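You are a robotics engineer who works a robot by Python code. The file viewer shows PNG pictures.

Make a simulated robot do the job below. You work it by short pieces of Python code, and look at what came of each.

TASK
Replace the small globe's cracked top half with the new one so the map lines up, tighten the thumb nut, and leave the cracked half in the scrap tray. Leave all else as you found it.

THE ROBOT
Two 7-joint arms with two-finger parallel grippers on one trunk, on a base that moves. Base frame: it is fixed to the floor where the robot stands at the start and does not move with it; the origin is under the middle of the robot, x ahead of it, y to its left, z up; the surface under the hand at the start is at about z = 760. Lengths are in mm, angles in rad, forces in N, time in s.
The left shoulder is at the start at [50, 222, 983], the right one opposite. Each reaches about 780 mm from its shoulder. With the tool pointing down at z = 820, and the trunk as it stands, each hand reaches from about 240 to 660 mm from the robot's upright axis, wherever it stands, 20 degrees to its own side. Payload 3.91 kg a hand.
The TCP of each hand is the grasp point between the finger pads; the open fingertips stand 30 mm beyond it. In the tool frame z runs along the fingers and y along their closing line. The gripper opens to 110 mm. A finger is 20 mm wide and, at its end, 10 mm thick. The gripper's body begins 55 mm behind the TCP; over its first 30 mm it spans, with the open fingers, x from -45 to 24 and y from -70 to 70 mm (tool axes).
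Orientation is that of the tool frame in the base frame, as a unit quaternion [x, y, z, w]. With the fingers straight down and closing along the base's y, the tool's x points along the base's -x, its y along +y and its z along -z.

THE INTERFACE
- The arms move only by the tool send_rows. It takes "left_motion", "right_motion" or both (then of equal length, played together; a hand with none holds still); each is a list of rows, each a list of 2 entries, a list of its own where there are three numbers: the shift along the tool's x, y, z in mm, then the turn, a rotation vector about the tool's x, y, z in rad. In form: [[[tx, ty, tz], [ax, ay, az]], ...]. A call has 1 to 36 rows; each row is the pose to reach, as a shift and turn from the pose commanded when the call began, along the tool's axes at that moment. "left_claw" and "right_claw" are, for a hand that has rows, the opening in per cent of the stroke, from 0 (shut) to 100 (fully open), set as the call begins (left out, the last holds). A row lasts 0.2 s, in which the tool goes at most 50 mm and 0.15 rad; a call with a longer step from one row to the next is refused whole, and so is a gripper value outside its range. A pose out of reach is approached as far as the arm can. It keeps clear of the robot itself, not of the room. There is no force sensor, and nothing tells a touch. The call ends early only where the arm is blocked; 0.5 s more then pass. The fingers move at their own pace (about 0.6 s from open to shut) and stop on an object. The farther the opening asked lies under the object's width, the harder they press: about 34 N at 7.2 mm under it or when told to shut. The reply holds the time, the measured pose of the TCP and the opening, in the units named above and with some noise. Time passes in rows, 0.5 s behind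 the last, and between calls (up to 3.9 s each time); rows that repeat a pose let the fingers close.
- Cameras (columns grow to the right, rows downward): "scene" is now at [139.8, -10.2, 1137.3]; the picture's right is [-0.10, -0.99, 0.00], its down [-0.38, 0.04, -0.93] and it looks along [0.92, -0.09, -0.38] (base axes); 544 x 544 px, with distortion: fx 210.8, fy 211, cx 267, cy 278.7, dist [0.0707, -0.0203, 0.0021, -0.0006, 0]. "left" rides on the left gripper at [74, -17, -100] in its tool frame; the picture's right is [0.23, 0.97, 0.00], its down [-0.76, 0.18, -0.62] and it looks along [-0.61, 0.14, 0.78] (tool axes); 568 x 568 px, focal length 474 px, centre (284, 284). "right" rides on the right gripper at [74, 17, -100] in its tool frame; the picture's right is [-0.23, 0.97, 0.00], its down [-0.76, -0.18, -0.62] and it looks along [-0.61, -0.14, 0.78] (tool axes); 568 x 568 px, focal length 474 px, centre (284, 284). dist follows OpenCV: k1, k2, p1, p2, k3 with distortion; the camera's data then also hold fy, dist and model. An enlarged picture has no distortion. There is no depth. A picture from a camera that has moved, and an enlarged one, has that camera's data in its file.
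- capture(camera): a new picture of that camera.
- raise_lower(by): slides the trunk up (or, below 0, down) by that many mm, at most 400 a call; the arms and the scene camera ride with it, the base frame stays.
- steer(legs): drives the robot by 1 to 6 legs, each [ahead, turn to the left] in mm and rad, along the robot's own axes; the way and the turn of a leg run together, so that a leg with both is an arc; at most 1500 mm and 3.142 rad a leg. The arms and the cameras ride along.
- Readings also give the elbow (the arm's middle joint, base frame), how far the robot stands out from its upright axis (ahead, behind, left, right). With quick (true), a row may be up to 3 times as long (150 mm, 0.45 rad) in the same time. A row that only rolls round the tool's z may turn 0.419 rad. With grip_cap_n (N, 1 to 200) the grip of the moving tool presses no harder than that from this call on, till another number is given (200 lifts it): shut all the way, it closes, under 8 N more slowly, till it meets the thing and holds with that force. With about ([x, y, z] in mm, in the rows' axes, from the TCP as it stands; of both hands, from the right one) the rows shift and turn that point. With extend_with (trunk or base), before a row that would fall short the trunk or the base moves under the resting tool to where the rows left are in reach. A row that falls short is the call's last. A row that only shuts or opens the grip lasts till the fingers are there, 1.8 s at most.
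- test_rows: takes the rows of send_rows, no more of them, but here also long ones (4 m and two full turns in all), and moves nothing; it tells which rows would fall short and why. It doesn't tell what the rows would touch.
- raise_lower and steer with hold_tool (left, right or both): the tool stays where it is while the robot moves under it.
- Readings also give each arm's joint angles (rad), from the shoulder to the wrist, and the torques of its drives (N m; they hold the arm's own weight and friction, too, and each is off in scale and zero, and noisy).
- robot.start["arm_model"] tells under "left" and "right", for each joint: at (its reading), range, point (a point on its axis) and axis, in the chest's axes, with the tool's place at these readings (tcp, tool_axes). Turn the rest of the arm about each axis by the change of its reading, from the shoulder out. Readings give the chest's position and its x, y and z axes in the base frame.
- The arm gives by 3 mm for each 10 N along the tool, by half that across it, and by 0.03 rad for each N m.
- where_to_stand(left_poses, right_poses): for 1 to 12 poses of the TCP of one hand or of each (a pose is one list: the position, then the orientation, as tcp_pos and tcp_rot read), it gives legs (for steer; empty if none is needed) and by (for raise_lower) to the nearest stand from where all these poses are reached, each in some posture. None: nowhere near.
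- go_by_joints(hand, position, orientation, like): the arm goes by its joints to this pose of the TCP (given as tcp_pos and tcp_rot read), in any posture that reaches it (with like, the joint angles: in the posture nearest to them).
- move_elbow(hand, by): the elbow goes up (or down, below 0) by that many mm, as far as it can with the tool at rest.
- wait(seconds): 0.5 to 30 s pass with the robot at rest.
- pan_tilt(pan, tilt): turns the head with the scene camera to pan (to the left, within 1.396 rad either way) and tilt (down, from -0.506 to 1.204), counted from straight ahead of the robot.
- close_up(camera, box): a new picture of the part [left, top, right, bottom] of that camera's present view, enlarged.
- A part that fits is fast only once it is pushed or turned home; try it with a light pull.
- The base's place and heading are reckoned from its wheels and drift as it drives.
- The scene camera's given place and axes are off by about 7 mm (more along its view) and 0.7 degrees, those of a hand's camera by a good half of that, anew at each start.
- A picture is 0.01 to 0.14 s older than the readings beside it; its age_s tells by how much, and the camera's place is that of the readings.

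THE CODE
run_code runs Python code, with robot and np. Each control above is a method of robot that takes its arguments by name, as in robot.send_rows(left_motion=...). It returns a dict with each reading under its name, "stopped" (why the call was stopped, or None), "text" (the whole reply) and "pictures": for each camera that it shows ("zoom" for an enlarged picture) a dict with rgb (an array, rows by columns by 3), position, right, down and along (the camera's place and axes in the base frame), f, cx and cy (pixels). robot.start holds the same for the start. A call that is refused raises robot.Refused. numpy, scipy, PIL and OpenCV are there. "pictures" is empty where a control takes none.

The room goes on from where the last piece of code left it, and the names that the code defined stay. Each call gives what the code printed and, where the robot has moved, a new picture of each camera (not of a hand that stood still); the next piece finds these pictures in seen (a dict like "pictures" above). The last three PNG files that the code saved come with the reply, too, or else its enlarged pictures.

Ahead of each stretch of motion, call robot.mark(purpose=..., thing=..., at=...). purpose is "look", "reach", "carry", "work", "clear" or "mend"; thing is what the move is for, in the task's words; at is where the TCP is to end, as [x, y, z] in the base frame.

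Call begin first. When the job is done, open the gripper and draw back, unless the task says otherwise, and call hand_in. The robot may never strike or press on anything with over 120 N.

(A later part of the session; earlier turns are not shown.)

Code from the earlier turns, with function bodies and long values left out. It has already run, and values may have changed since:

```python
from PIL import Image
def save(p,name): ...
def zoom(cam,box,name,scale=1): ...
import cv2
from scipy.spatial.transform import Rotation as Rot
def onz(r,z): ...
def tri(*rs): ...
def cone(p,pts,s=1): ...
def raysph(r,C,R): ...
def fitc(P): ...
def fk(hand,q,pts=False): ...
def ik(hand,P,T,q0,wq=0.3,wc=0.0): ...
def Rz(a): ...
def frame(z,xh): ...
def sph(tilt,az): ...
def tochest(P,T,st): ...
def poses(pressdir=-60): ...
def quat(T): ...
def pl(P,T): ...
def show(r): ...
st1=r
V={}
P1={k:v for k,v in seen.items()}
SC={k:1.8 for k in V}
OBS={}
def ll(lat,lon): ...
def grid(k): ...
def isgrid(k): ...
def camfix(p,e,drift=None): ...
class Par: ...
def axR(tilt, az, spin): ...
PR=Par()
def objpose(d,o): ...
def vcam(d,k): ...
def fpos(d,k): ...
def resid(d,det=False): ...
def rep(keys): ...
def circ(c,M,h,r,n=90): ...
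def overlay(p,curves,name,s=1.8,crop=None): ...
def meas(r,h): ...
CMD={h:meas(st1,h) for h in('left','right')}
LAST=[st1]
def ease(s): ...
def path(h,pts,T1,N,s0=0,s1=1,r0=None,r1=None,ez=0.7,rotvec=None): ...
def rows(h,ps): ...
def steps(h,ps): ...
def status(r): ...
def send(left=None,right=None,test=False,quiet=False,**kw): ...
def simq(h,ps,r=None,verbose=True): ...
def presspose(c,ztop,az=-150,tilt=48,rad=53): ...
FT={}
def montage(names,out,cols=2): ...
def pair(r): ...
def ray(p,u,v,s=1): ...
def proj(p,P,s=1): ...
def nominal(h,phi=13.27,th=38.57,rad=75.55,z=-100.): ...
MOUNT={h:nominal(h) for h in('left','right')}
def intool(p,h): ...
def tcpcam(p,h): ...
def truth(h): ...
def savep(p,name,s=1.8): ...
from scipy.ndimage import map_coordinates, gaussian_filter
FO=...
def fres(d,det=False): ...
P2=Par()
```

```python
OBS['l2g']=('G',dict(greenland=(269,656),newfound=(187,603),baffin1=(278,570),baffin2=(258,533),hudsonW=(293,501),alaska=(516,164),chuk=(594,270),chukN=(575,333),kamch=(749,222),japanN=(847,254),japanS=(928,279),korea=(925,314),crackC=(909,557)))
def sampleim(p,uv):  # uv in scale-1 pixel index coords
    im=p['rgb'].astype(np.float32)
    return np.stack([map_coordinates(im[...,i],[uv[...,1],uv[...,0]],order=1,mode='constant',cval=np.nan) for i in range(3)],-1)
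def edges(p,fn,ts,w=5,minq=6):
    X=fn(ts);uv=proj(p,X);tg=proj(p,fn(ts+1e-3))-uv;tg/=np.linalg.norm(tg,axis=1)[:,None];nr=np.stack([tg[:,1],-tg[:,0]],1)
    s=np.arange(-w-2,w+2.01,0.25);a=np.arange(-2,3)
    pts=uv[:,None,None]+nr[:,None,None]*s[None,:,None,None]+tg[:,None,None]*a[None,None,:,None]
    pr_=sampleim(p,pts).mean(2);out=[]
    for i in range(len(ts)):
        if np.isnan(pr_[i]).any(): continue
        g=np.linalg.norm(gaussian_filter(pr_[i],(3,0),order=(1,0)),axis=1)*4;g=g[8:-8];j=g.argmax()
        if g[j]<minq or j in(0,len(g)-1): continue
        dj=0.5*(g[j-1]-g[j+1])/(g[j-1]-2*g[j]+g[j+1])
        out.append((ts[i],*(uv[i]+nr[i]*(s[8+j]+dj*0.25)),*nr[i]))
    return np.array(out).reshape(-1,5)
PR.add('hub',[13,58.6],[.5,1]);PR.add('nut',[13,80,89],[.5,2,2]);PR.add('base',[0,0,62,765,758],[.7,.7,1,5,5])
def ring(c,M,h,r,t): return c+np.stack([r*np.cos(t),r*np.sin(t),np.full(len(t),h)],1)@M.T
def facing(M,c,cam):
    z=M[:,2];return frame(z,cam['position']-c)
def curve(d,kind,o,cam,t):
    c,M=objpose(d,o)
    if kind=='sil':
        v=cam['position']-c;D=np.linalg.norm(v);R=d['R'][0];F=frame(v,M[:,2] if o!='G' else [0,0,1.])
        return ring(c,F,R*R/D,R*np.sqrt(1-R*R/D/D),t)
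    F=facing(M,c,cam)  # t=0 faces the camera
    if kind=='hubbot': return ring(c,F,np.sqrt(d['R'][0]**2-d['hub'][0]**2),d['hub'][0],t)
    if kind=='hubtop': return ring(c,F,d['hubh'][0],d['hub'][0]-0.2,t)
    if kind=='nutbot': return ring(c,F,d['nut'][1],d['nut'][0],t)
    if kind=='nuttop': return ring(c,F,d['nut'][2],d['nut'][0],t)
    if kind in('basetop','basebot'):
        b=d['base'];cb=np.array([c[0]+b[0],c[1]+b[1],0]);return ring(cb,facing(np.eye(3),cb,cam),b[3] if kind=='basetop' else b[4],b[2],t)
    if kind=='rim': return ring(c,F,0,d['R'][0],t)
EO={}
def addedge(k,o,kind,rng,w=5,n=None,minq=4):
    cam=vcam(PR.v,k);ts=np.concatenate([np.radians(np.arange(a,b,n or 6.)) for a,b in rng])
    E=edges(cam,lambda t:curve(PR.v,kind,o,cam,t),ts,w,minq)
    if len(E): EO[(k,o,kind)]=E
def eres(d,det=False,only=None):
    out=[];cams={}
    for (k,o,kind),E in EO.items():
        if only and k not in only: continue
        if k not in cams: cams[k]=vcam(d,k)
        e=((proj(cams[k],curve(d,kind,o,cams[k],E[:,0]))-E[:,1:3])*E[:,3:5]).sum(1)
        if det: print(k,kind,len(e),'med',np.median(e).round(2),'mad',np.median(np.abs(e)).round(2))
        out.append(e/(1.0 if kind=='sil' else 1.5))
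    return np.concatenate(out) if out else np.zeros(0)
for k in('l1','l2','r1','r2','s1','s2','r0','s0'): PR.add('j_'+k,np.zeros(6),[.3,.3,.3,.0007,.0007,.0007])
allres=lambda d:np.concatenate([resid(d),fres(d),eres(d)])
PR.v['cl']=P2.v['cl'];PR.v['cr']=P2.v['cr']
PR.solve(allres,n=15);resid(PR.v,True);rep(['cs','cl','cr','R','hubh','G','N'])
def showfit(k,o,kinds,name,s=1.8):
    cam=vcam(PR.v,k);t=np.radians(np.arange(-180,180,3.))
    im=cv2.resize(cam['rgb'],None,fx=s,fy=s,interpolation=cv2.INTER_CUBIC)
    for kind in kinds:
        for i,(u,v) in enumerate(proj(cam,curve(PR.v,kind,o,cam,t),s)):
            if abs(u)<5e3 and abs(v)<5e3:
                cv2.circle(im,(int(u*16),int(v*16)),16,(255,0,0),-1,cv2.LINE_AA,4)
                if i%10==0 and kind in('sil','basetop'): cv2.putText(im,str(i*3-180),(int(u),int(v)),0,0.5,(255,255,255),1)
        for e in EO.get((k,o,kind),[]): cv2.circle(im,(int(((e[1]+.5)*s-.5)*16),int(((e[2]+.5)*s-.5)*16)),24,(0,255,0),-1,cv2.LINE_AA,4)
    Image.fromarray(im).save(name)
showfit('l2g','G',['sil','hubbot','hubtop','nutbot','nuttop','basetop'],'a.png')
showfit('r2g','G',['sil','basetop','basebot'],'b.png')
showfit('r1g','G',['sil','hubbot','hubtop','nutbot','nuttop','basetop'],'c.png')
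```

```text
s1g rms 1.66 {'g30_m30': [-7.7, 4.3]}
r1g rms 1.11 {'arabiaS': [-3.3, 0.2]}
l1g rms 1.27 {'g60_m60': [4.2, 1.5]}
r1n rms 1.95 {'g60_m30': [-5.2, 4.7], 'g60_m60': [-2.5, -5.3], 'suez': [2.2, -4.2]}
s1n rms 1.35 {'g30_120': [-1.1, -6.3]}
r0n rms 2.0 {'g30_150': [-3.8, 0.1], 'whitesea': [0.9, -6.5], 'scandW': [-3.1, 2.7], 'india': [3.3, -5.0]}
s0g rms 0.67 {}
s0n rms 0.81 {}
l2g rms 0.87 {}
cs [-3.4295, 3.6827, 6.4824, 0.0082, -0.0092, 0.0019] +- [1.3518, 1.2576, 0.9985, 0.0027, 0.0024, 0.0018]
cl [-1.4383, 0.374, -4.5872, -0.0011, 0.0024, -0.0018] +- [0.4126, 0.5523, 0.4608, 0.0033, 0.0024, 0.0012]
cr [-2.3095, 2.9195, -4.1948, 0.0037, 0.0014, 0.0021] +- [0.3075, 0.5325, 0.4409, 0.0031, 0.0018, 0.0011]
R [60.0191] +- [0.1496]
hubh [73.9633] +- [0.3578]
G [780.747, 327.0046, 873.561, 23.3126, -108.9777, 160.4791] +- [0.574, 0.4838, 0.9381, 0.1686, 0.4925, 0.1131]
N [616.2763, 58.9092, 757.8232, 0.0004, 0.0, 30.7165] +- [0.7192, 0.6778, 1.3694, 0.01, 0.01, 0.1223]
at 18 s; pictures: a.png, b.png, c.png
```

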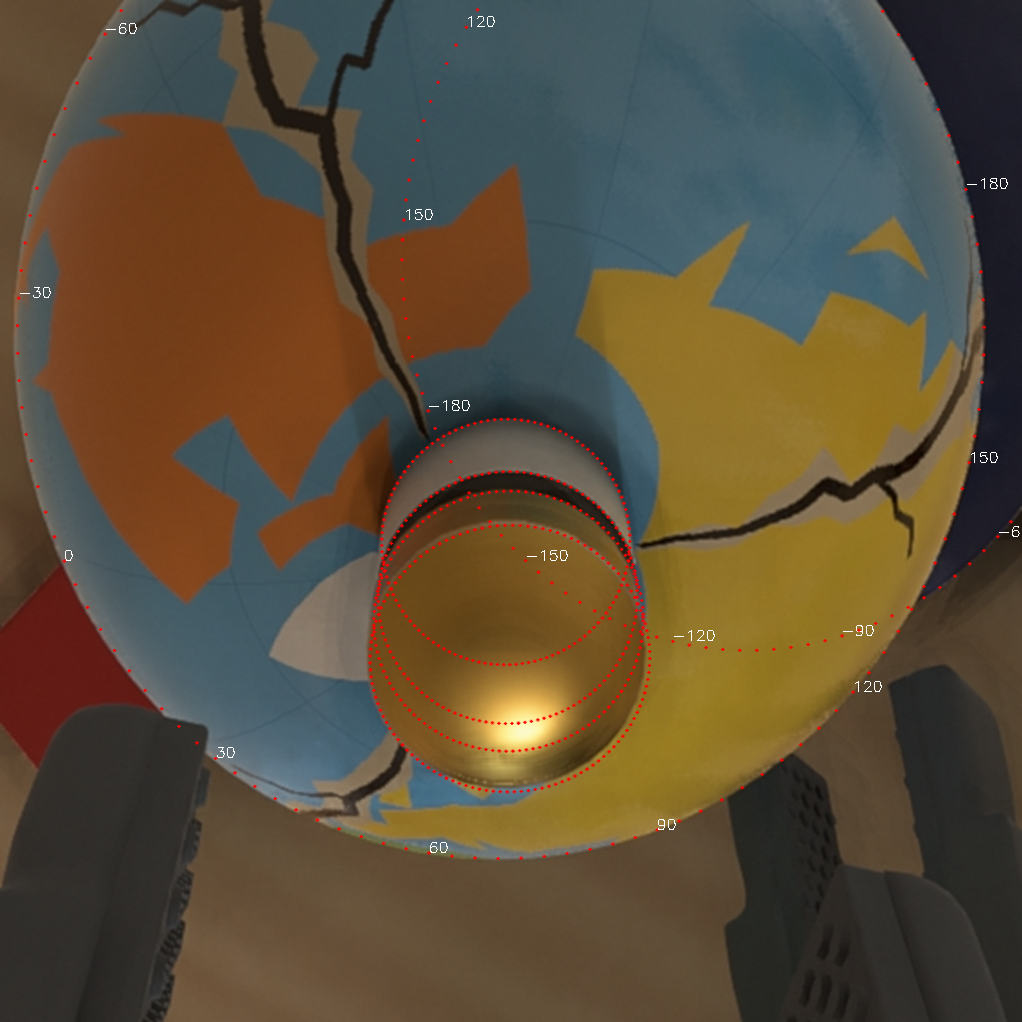

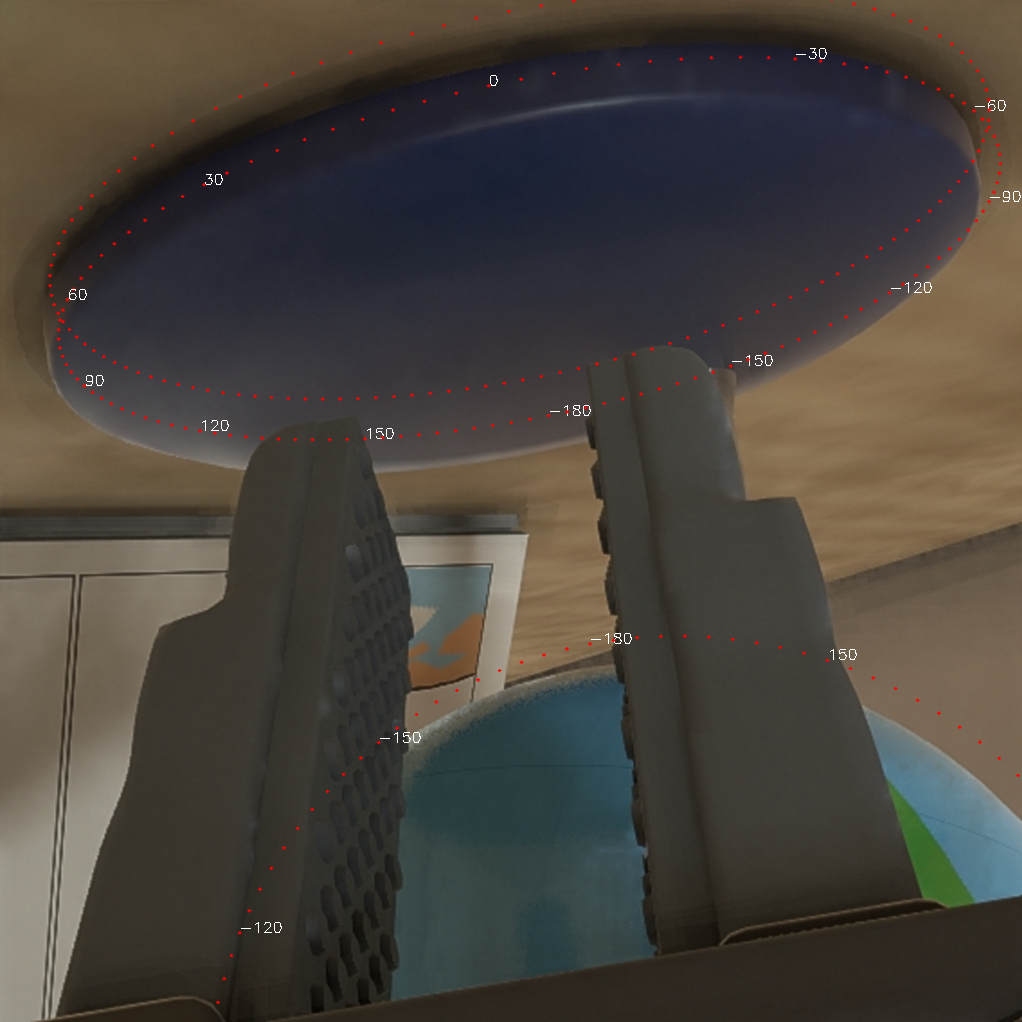

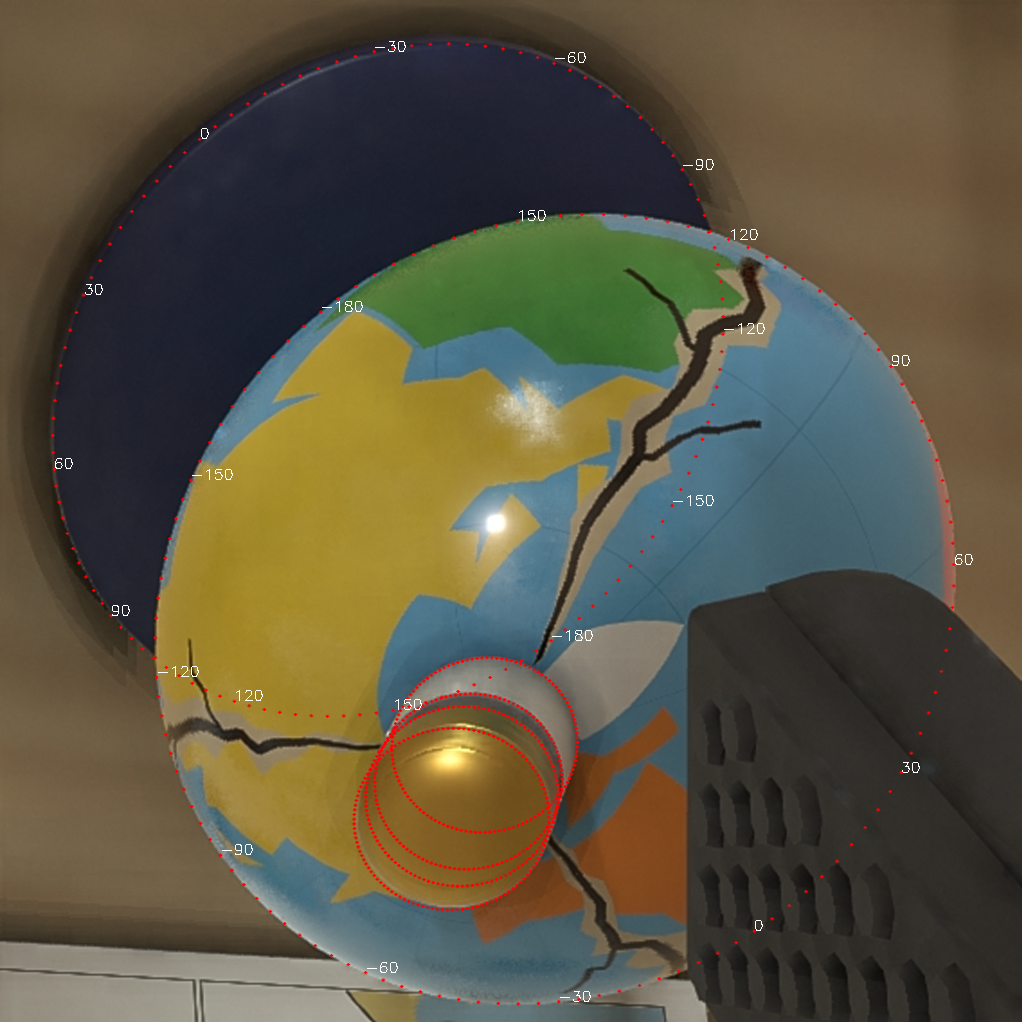

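```python
def alledges():
    addedge('l2g','G','sil',[(-55,0),(35,110),(140,215)])
    addedge('l2g','G','hubbot',[(-60,60)],3,10);addedge('l2g','G','hubtop',[(-50,50)],3,10);addedge('l2g','G','nutbot',[(-40,40)],3,10);addedge('l2g','G','nuttop',[(90,270)],4,10)
    addedge('r1g','G','sil',[(-175,-20),(60,180)]);addedge('r1g','G','hubbot',[(-50,50)],3,10);addedge('r1g','G','nuttop',[(100,260)],3,10)
    addedge('s1g','G','sil',[(30,330)],4);addedge('s1g','G','hubbot',[(-60,60)],3,10)
    addedge('s2g','G','sil',[(30,330)],4);addedge('s2g','G','hubbot',[(-60,60)],3,10)
    addedge('r1g','G','basetop',[(60,95),(-95,-70)],3)
    addedge('s1n','N','hubtop',[(-180,180)],3,15);addedge('r1n','N','hubtop',[(-180,180)],3,15);addedge('r0n','N','hubtop',[(-180,180)],3,15)
alledges()
# manual edges in r2g
def manual(k,o,kind,pts,s=1.8):
    cam=vcam(PR.v,k);t=np.radians(np.arange(-180,180,.25));uv=proj(cam,curve(PR.v,kind,o,cam,t));E=[]
    for q,(a,b) in pts:
        q=(np.array(q)+.5)/s-.5;dd=np.linalg.norm(uv-q,axis=1);dd[((np.degrees(t)-a)%360)>(b-a)]=1e9;j=dd.argmin();tg=uv[(j+1)%len(t)]-uv[j-1];tg/=np.linalg.norm(tg);E.append([t[j],*q,tg[1],-tg[0]])
    EO[(k,o,kind)]=np.array(E)
for it in range(3):
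    manual('r2g','G','sil',[(q,(120,250)) for q in [(420,732),(500,690),(600,666),(880,717),(950,759),(1010,813)]])
    manual('r2g','G','basetop',[(q,(80,290)) for q in [(70,407),(150,451),(230,469),(400,471),(500,459),(570,444),(800,364),(900,307),(960,249)]]+[(q,(-50,50)) for q in [(400,138),(500,116),(620,100),(700,96)]])
    manual('r2g','G','basebot',[(q,(-70,70)) for q in [(200,164),(300,116),(500,60),(700,43),(850,57),(930,86)]])
    PR.solve(allres,n=12)
resid(PR.v,True);eres(PR.v,True);fres(PR.v,True);rep([k for k in PR.v if k[:2]!='f_'])
showfit('r2g','G',['sil','basetop','basebot'],'b.png')
```

```text
s1g rms 1.84 {'whitesea': [-3.3, 0.1], 'g30_m30': [-8.9, 4.3]}
r1g rms 1.2 {'arabiaS': [-3.8, 0.5], 'g30_m30': [1.9, -3.5]}
l1g rms 1.23 {'g60_m60': [4.1, 0.8]}
r1n rms 2.04 {'g60_m30': [-5.8, 5.3], 'g60_m60': [-3.1, -4.7], 'suez': [2.1, -4.0]}
s1n rms 1.36 {'g30_120': [-0.5, -6.2]}
r0n rms 2.06 {'g30_150': [-4.6, 0.2], 'whitesea': [0.9, -6.2], 'scandW': [-3.1, 3.2], 'india': [3.0, -4.4]}
s0g rms 0.69 {}
s0n rms 0.86 {}
l2g rms 0.67 {}
l2g sil 33 med 0.05 mad 0.12
l2g hubbot 12 med -0.48 mad 0.48
l2g hubtop 10 med -0.02 mad 0.37
l2g nutbot 8 med -0.04 mad 0.27
l2g nuttop 18 med 0.08 mad 0.95
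r1g sil 46 med 0.23 mad 0.25
r1g hubbot 9 med 0.04 mad 0.33
r1g nuttop 15 med 0.27 mad 0.4
s1g sil 45 med -0.04 mad 0.29
s1g hubbot 12 med 0.03 mad 0.1
s2g sil 48 med 0.06 mad 0.11
s2g hubbot 11 med 0.11 mad 0.19
r1g basetop 11 med -0.37 mad 0.59
s1n hubtop 23 med -0.03 mad 0.33
r1n hubtop 24 med 0.48 mad 0.61
r0n hubtop 24 med 0.16 mad 0.93
r2g sil 6 med -0.39 mad 0.71
r2g basetop 13 med 1.19 mad 2.23
r2g basebot 6 med -0.11 mad 0.46
l110a [[0.7, -2.2], [0.0, 4.5], [2.2, -2.0]]
l110b [[-2.6, 0.9], [-3.7, 2.1], [-0.6, 2.0]]
r110a [[-1.9, -0.3], [0.4, 2.6], [-1.5, 0.6]]
r110b [[-1.2, 2.0], [-1.7, -2.6], [-1.8, 1.5]]
l46a [[-2.3, -0.6], [-0.8, -1.4]]
l46b [[-1.5, 1.1], [0.1, 1.2], [2.8, -3.9]]
r19 [[-1.5, -0.3], [0.9, 0.4]]
r19 [[3.0, -0.6], [1.7, -2.4]]
cs [-4.0668, 1.8721, 6.6551, 0.0101, -0.0066, 0.0008] +- [0.8814, 0.8674, 0.7071, 0.0018, 0.0017, 0.0014]
cl [-1.8173, 0.7342, -5.6039, -0.0016, 0.0049, -0.0019] +- [0.2902, 0.3499, 0.3826, 0.002, 0.0017, 0.001]
cr [-2.5732, 4.202, -4.7799, 0.0095, 0.0029, 0.0019] +- [0.222, 0.2835, 0.3748, 0.0013, 0.0013, 0.0009]
drift [1.9864, -0.2955, 0.0082] +- [0.7221, 0.7832, 0.0014]
R [59.9264] +- [0.0699]
hubh [73.9638] +- [0.1722]
G [781.3139, 325.8681, 876.2987, 23.2741, -108.9226, 160.6082] +- [0.349, 0.3571, 0.3914, 0.084, 0.2356, 0.1029]
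N [617.2349, 58.2247, 760.7362, -0.0001, -0.0, 30.7291] +- [0.4314, 0.4755, 0.6686, 0.01, 0.01, 0.1143]
fing [9.7745, 0.8585, 29.9258, 10.1959, 4.0559, 29.1703] +- [0.0566, 0.0967, 0.2831, 0.1935, 0.1129, 0.4324]
hub [13.016, 58.6] +- [0.0409, 1.0]
nut [12.9141, 79.3525, 88.0255] +- [0.1435, 0.567, 0.4495]
base [-0.7253, -0.3113, 61.8532, 768.5187, 762.8789] +- [0.584, 0.3218, 0.201, 0.5086, 0.537]
j_l1 [0.3938, -0.1929, -0.8299, 0.0005, 0.0005, 0.0001] +- [0.3149, 0.264, 0.4328, 0.0007, 0.0007, 0.0007]
j_l2 [0.6713, 0.1586, 0.1823, -0.0004, 0.0005, -0.0003] +- [0.302, 0.2458, 0.26, 0.0007, 0.0007, 0.0007]
j_r1 [0.3168, -0.2884, 0.0362, 0.0001, 0.0003, 0.0003] +- [0.3, 0.2909, 0.2721, 0.0006, 0.0006, 0.0007]
j_r2 [0.7283, -0.2323, -0.0174, 0.0013, 0.0005, -0.0] +- [0.3802, 0.3056, 0.2919, 0.001, 0.0007, 0.0007]
j_s1 [-0.0336, -0.0017, 0.0421, 0.0001, -0.0, -0.0006] +- [0.2661, 0.2647, 0.2737, 0.0006, 0.0006, 0.0007]
j_s2 [0.0817, 0.0103, 0.0553, -0.0, 0.0003, -0.0001] +- [0.2704, 0.2644, 0.2759, 0.0006, 0.0006, 0.0007]
j_r0 [-0.0576, 0.2874, -0.1898, -0.0007, 0.0001, -0.0] +- [0.285, 0.3255, 0.3093, 0.0008, 0.0006, 0.0007]
j_s0 [-0.0682, 0.0016, -0.087, -0.0, -0.0003, 0.0008] +- [0.2853, 0.2797, 0.2971, 0.0006, 0.0006, 0.0008]
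at 18 s; pictures: b.png
```

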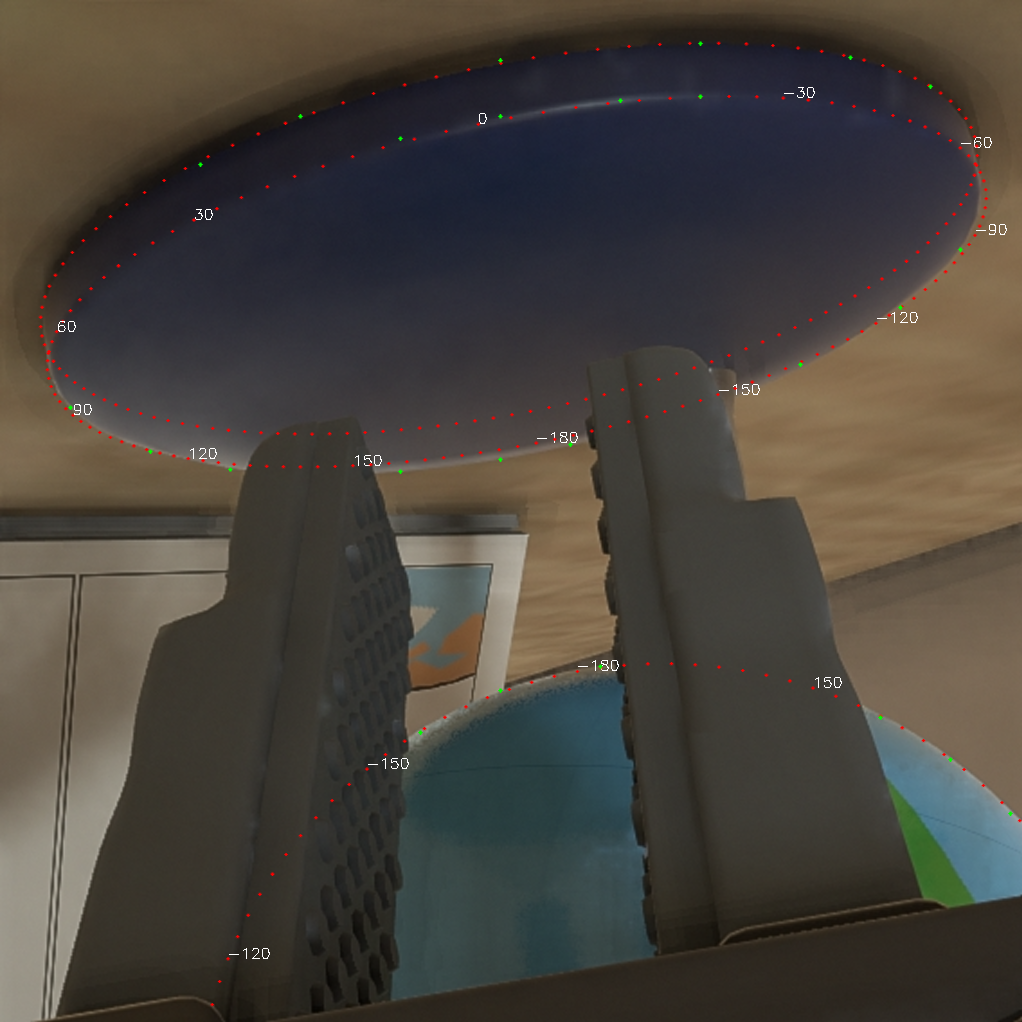

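```python
r=LAST[0];print(list(r['pictures']))
for h in('left','right','scene'):
    for src in (r['pictures'],seen,robot.capture(camera=h)['pictures']):
        if h in src: print(h,src[h]['position'],np.round(src[h]['along'],4).tolist(),src[h]['age_s'])
print(V['l2g']['position'],V['r2g']['position'],V['s2g']['position'],V['s1g']['position'],P1['scene']['position'])
def fkw(h,r):
    P,T=fk(h,r[h+'_joint angles']);CA=np.array(r['chest axes']).T;return CA@P+r['chest position']
for h in('left','right'): print(fkw(h,r),r[h+'_tcp_pos'],fkw(h,st1),st1[h+'_tcp_pos'],tcpcam(P1[h],h)[0])
print(r['chest axes'],st1['chest axes'])
```

```text
[]
left [ 820.4  225.6 1126.4] [-0.5103, 0.3294, -0.7944] 0.04
left [ 820.4  225.6 1126.4] [-0.5103, 0.3294, -0.7944] 0.04
right [585.6 232.  838.6] [0.9258, 0.3711, -0.0715] 0.04
right [585.6 232.  838.6] [0.9258, 0.3711, -0.0715] 0.04
scene [ 375.5  189.3 1243.9] [0.9218, -0.0775, -0.3799] 0.034
scene [ 375.5  189.3 1243.9] [0.9218, -0.0775, -0.3799] 0.034
[ 820.4  225.6 1126.4] [585.6 232.  838.6] [ 375.5  189.3 1243.9] [ 375.5  189.3 1237.6] [ 375.5  189.3 1237.6]
[ 759.52  266.05 1025.97] [759.4, 267.0, 1025.9] [ 682.26  395.78 1101.57] [682.6, 394.6, 1101.5] [ 681.52  396.1  1101.36]
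[699.82 279.28 826.73] [699.3, 278.9, 826.5] [ 638.99  191.24 1239.35] [638.4, 191.7, 1239.3] [ 640.47  190.08 1239.74]
[[0.9998, 0.0177, -0.0001], [-0.0177, 0.9998, 0.0], [0.0001, 0.0, 1.0]] [[0.9998, 0.0181, 0.0], [-0.0181, 0.9998, 0.0001], [0.0, -0.0001, 1.0]]
at 18 s; pictures: none, as the robot has not moved
```

```python
for h in('left','right'): CMD[h]=truth(h)
c,M=objpose(PR.v,'G');ax=M[:,2]
Pp,Tp=presspose(c+[-0.5,-0.3,0],769,rad=52)
N=9
pr=path('right',[Pp+[0,0,5]-Tp[:,2]*3,Pp+[0,0,-3]],Tp,N,ez=0.9)
Tl=frame(-ax,CMD['left'][1][:,0])
plf=path('left',[c+ax*107.7],Tl,N)
print([p[0].round(1) for p in pr])
robot.mark(purpose='reach',thing='thumb nut (left hand), holding the globe stand (right hand)',at=[float(x) for x in plf[-1][0]])
r=send(plf,pr)
truth('left');truth('right')
V['l3g']=zoom('left',[150,40,450,340],'a.png',1.8)
V['r3g']=zoom('right',[120,70,460,410],'b.png',1.8)
V['s3g']=zoom('scene',[160,300,260,400],'c.png',1.8)
```

```text
left cam-derived [ 759.28  267.47 1025.31] err(tool) [-0.07 -1.78 -0.11] deg [0.05 0.3  0.13]
right cam-derived [701.17 278.93 826.42] err(tool) [-0.71 -2.01  1.55] deg [-0.05 -0.04 -0.08]
[array([702.8, 279.9, 825.5]), array([706.1, 282. , 823.2]), array([710.2, 284.5, 819.6]), array([714.4, 287. , 815. ]), array([717.7, 289.1, 809.7]), array([720.1, 290.5, 804.4]), array([721.4, 291.3, 799.4]), array([722.1, 291.7, 795.3]), array([722.3, 291.8, 793.5])]
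stopped None t 20.1 chest [234.8, 196.7, 1089.5]
left [765.8 283.4 975.1] err(tool) [-1.05  2.43 -0.92] rot deg [-0.19  0.24 -0.02] gap 46.0 
   q [1.925, 0.105, -1.95, 1.187, 1.705, -1.649, -2.438] tq [15.23, 0.62, 3.97, -3.24, -0.24, -0.28, 0.04]
right [718.9 291.3 797. ] err(tool) [-0.49  1.28 -4.68] rot deg [ 0.04 -0.51 -0.01] gap 19.3 
   q [1.51, 0.105, -2.066, 1.649, 0.452, -0.897, 1.672] tq [10.92, -0.89, 3.83, 0.95, 0.3, 0.1, -0.02]
left cam-derived [765.1  285.74 974.23] err(tool) [-2.38  0.86  0.66] deg [-0.16  0.15  0.07]
right cam-derived [721.2  290.89 796.98] err(tool) [-1.67 -0.22 -3.33] deg [-0.04 -0.47 -0.2 ]
at 20 s; pictures: scene, right, left, a.png, b.png, c.png
```

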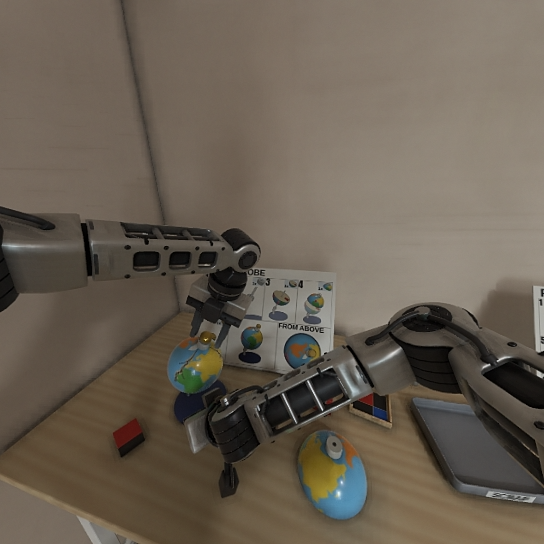

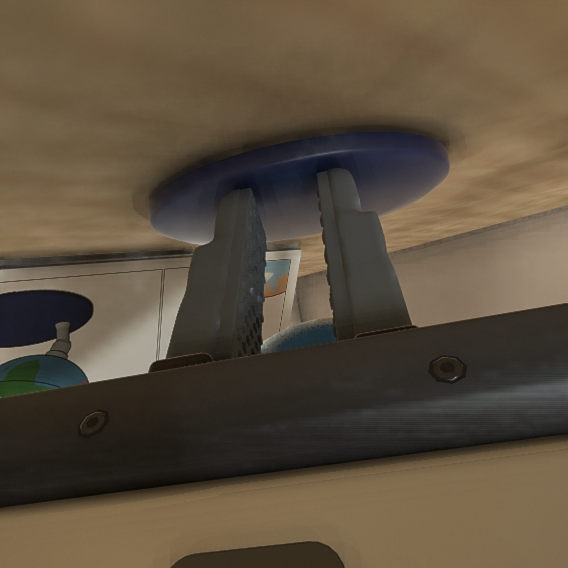

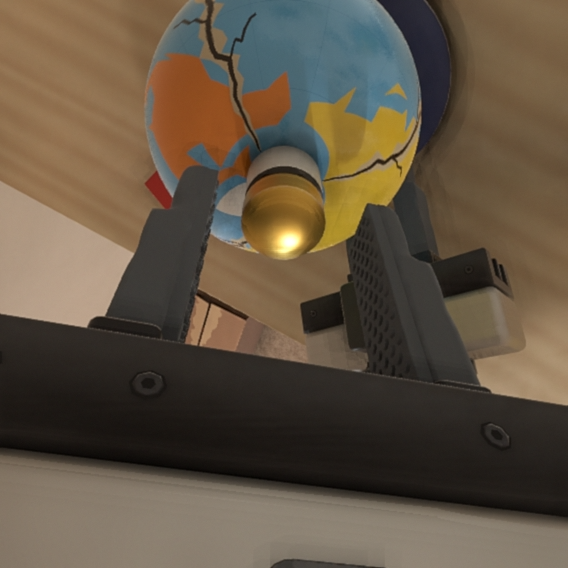

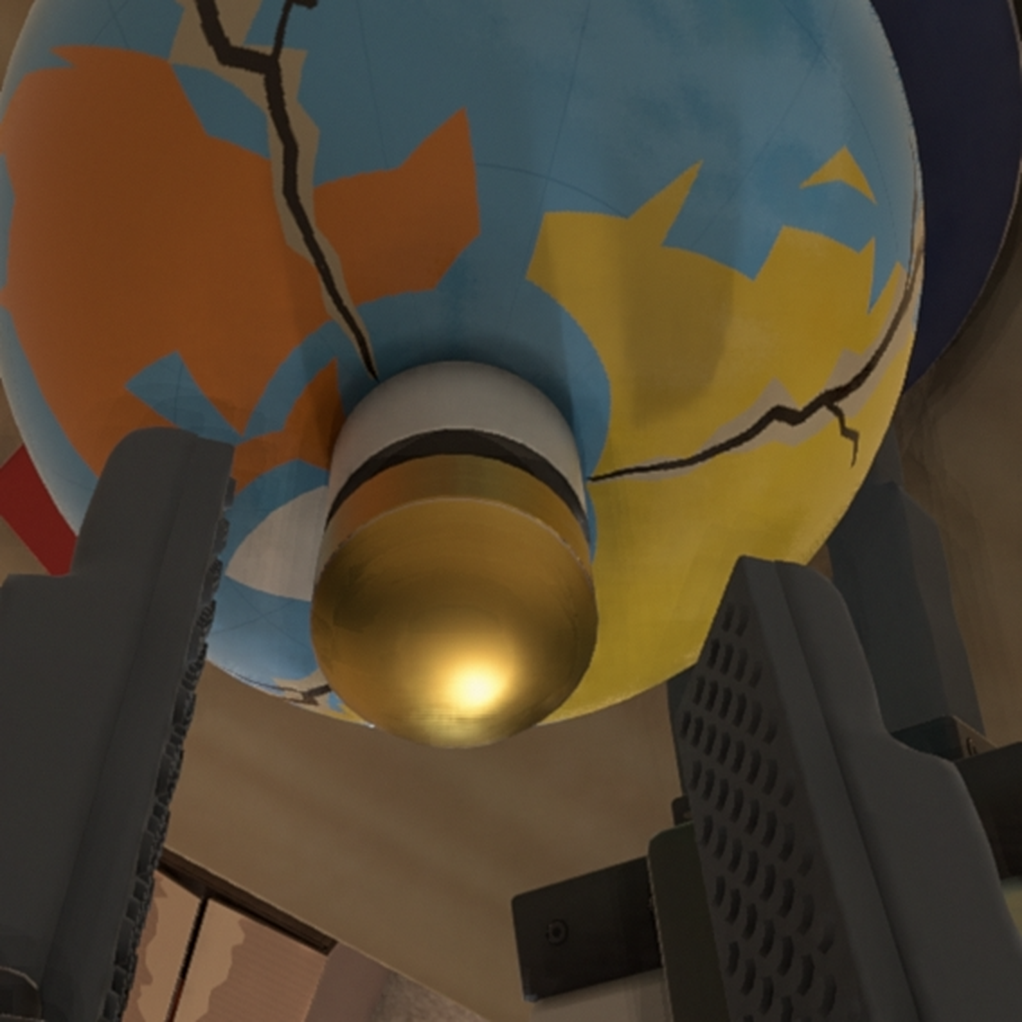

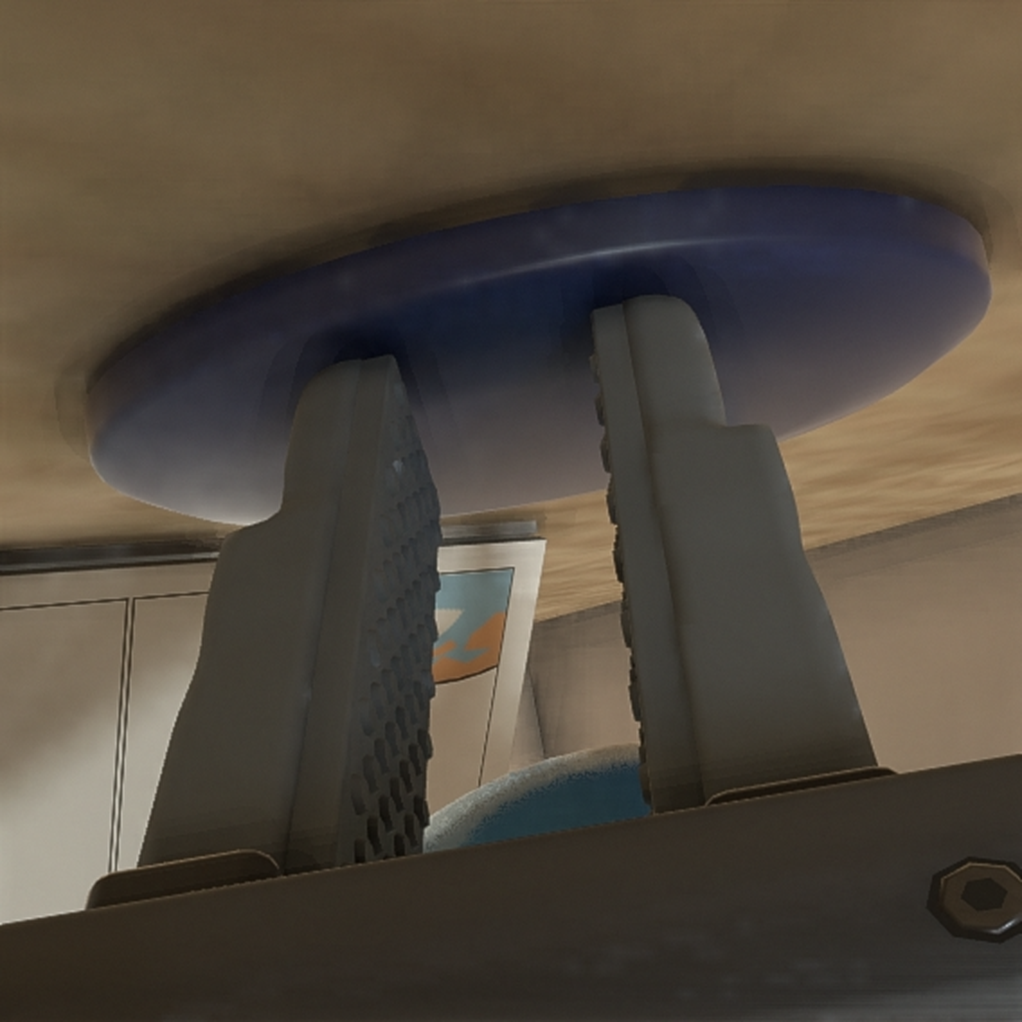

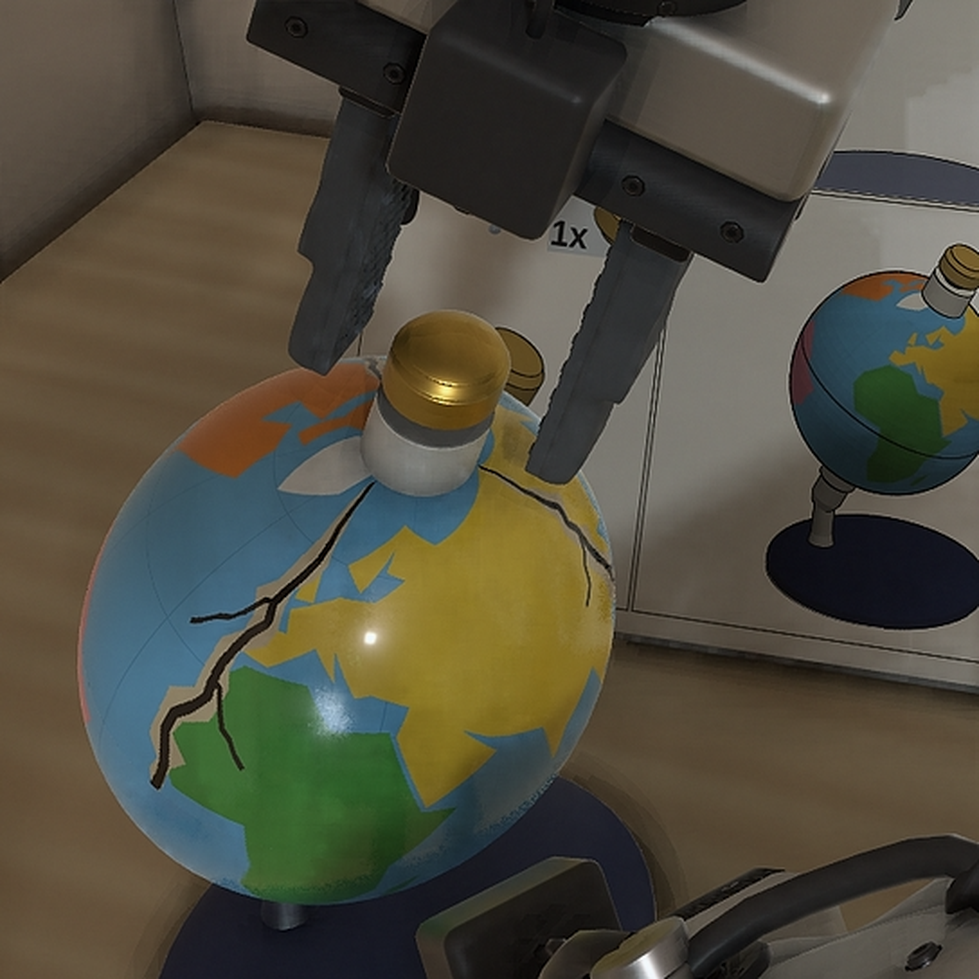

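```python
for k in('l3g','r3g','s3g'): SC[k]=1.8
OBS['l3g']=('G',dict(alaska=(466,106),chuk=(544,213),chukN=(526,278),kamch=(703,159),japanN=(799,188),japanS=(877,206),korea=(875,237),crackC=(853,465),greenland=(222,574)))
for k in('l1','l2','l3','r1','r2','r3','r0'): PR.add('j_'+k,PR.v.get('j_'+k,np.zeros(6)),[.8,.8,.8,.0015,.0015,.0015],mu=np.zeros(6))
PR.add('j_s3',np.zeros(6),[.3,.3,.3,.0007,.0007,.0007])
PR.solve(allres,['j_l3'],n=10)
addedge('l3g','G','sil',[(-15,0),(160,210),(90,105)]);addedge('l3g','G','hubbot',[(-60,60)],3,10);addedge('l3g','G','hubtop',[(-50,50)],3,10);addedge('l3g','G','nutbot',[(-40,40)],4,10)
addedge('s3g','G','sil',[(50,310)],4);addedge('s3g','G','hubbot',[(-60,60)],3,10)
PR.solve(allres,n=15);resid(PR.v,True);eres(PR.v,True,['l3g']);rep([k for k in PR.v if k[:2]!='f_'])
def rel(k,h,o='G'):
    # object pose in the tool frame, from the camera alone
    cam=vcam(PR.v,k);ct=camfix(intool(V[k],h),PR.v['c'+h[0]])
    A=np.stack([cam[x] for x in('right','down','along')],1);B=np.stack([ct[x] for x in('right','down','along')],1)
    T=A@B.T;P=cam['position']-T@ct['position'];c,M=objpose(PR.v,o)
    return P,T,T.T@(c-P),T.T@M
for k in('l2g','l3g'):
    P,T,ct_,Mt=rel(k,'left');print(k,P,'nut mid in tool',ct_+Mt[:,2]*84,'axis',Mt[:,2].round(4).tolist())
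showfit('l3g','G',['sil','hubbot','hubtop','nutbot','nuttop','basetop'],'a.png')
```

```text
s1g rms 1.8 {'whitesea': [-3.2, 0.2], 'g30_m30': [-8.7, 4.1]}
r1g rms 1.19 {'arabiaS': [-3.8, 0.5], 'g30_m30': [1.9, -3.2]}
l1g rms 1.14 {'g60_m60': [3.8, 1.3]}
r1n rms 2.02 {'g60_m30': [-5.8, 5.3], 'g60_m60': [-3.1, -4.7], 'suez': [2.0, -4.0]}
s1n rms 1.35 {'g30_120': [-0.6, -6.3]}
r0n rms 1.99 {'g30_150': [-4.2, 0.6], 'g30_120': [1.6, 3.5], 'whitesea': [0.6, -6.2], 'scandW': [-3.4, 3.1], 'india': [2.5, -3.9]}
s0g rms 0.72 {}
s0n rms 0.77 {}
l2g rms 0.7 {}
l3g rms 0.74 {}
l3g sil 8 med -0.02 mad 0.1
l3g hubbot 12 med -0.47 mad 0.47
l3g hubtop 10 med 0.22 mad 0.23
l3g nutbot 8 med -0.3 mad 0.45
cs [-4.5588, 2.1775, 6.5439, 0.0089, -0.0056, 0.0017] +- [1.0025, 0.9525, 0.9306, 0.0019, 0.0019, 0.0016]
cl [-1.3895, 0.3939, -5.2288, -0.0031, 0.0022, -0.0022] +- [0.3179, 0.3768, 0.4073, 0.0022, 0.0019, 0.001]
cr [-2.44, 4.3008, -4.3874, 0.0109, 0.002, 0.0018] +- [0.2906, 0.3425, 0.3889, 0.0018, 0.0017, 0.001]
drift [1.0847, 0.5887, 0.0074] +- [1.0219, 0.9569, 0.0015]
R [59.9405] +- [0.1162]
hubh [74.0121] +- [0.1997]
G [781.0535, 326.3638, 875.415, 23.3594, -108.6929, 160.5008] +- [0.4972, 0.5062, 0.6581, 0.0895, 0.266, 0.1105]
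N [616.5189, 58.8621, 759.8341, 0.0002, 0.0, 30.6682] +- [0.6096, 0.6952, 0.9627, 0.01, 0.01, 0.1251]
fing [9.7583, 0.769, 30.0351, 10.1063, 4.0089, 29.4269] +- [0.0571, 0.1005, 0.2848, 0.1945, 0.1145, 0.4344]
hub [13.0168, 58.6] +- [0.0443, 1.0]
nut [12.9027, 79.3434, 88.0371] +- [0.1372, 0.445, 0.4599]
base [-0.7183, -0.2019, 61.8226, 767.6186, 762.0219] +- [0.5869, 0.3326, 0.2188, 0.8562, 0.8883]
j_l1 [0.5278, -0.3073, -1.2533, 0.0008, -0.0004, 0.0002] +- [0.5833, 0.5447, 0.6132, 0.0013, 0.0013, 0.0014]
j_l2 [0.8308, -0.0918, 0.6032, -0.0002, 0.0007, -0.0007] +- [0.4706, 0.4687, 0.463, 0.0012, 0.0012, 0.0012]
j_r1 [0.6721, -0.8046, 0.0886, -0.0001, 0.0005, 0.0016] +- [0.588, 0.5951, 0.6119, 0.0013, 0.0013, 0.0014]
j_r2 [1.3194, -0.3095, -0.3364, 0.0047, 0.0004, 0.0001] +- [0.5829, 0.6842, 0.7113, 0.0025, 0.0015, 0.0013]
j_s1 [-0.1237, 0.071, 0.1141, -0.0, -0.0002, -0.0004] +- [0.2652, 0.259, 0.2715, 0.0005, 0.0006, 0.0007]
j_s2 [0.004, 0.0434, 0.0661, -0.0001, 0.0001, -0.0001] +- [0.2614, 0.2599, 0.2735, 0.0005, 0.0006, 0.0007]
j_r0 [-0.1172, 0.5672, -0.7501, -0.0011, 0.0005, -0.0004] +- [0.6619, 0.7161, 0.7448, 0.0014, 0.0013, 0.0013]
j_s0 [-0.0167, -0.072, -0.0254, 0.0002, -0.0001, 0.0006] +- [0.2932, 0.2867, 0.296, 0.0006, 0.0007, 0.0007]
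j_l3 [0.6415, -0.2859, -0.3534, -0.0002, 0.001, -0.0001] +- [0.4747, 0.4891, 0.4758, 0.0013, 0.0013, 0.0012]
j_r3 [-0.0, 0.0, 0.0, 0.0, -0.0, 0.0] +- [0.8, 0.8, 0.8, 0.0015, 0.0015, 0.0015]
j_s3 [0.1135, -0.0305, -0.1457, 0.0, 0.0002, -0.0001] +- [0.2676, 0.2609, 0.2868, 0.0005, 0.0006, 0.0007]
l2g [ 759.02  266.83 1024.45] nut mid in tool [ 0.9   0.75 78.  ] axis [0.0108, 0.0024, -0.9999]
l3g [765.49 284.96 974.1 ] nut mid in tool [ 1.45 -1.49 24.12] axis [0.0041, 0.0051, -1.0]
at 20 s; pictures: a.png
```

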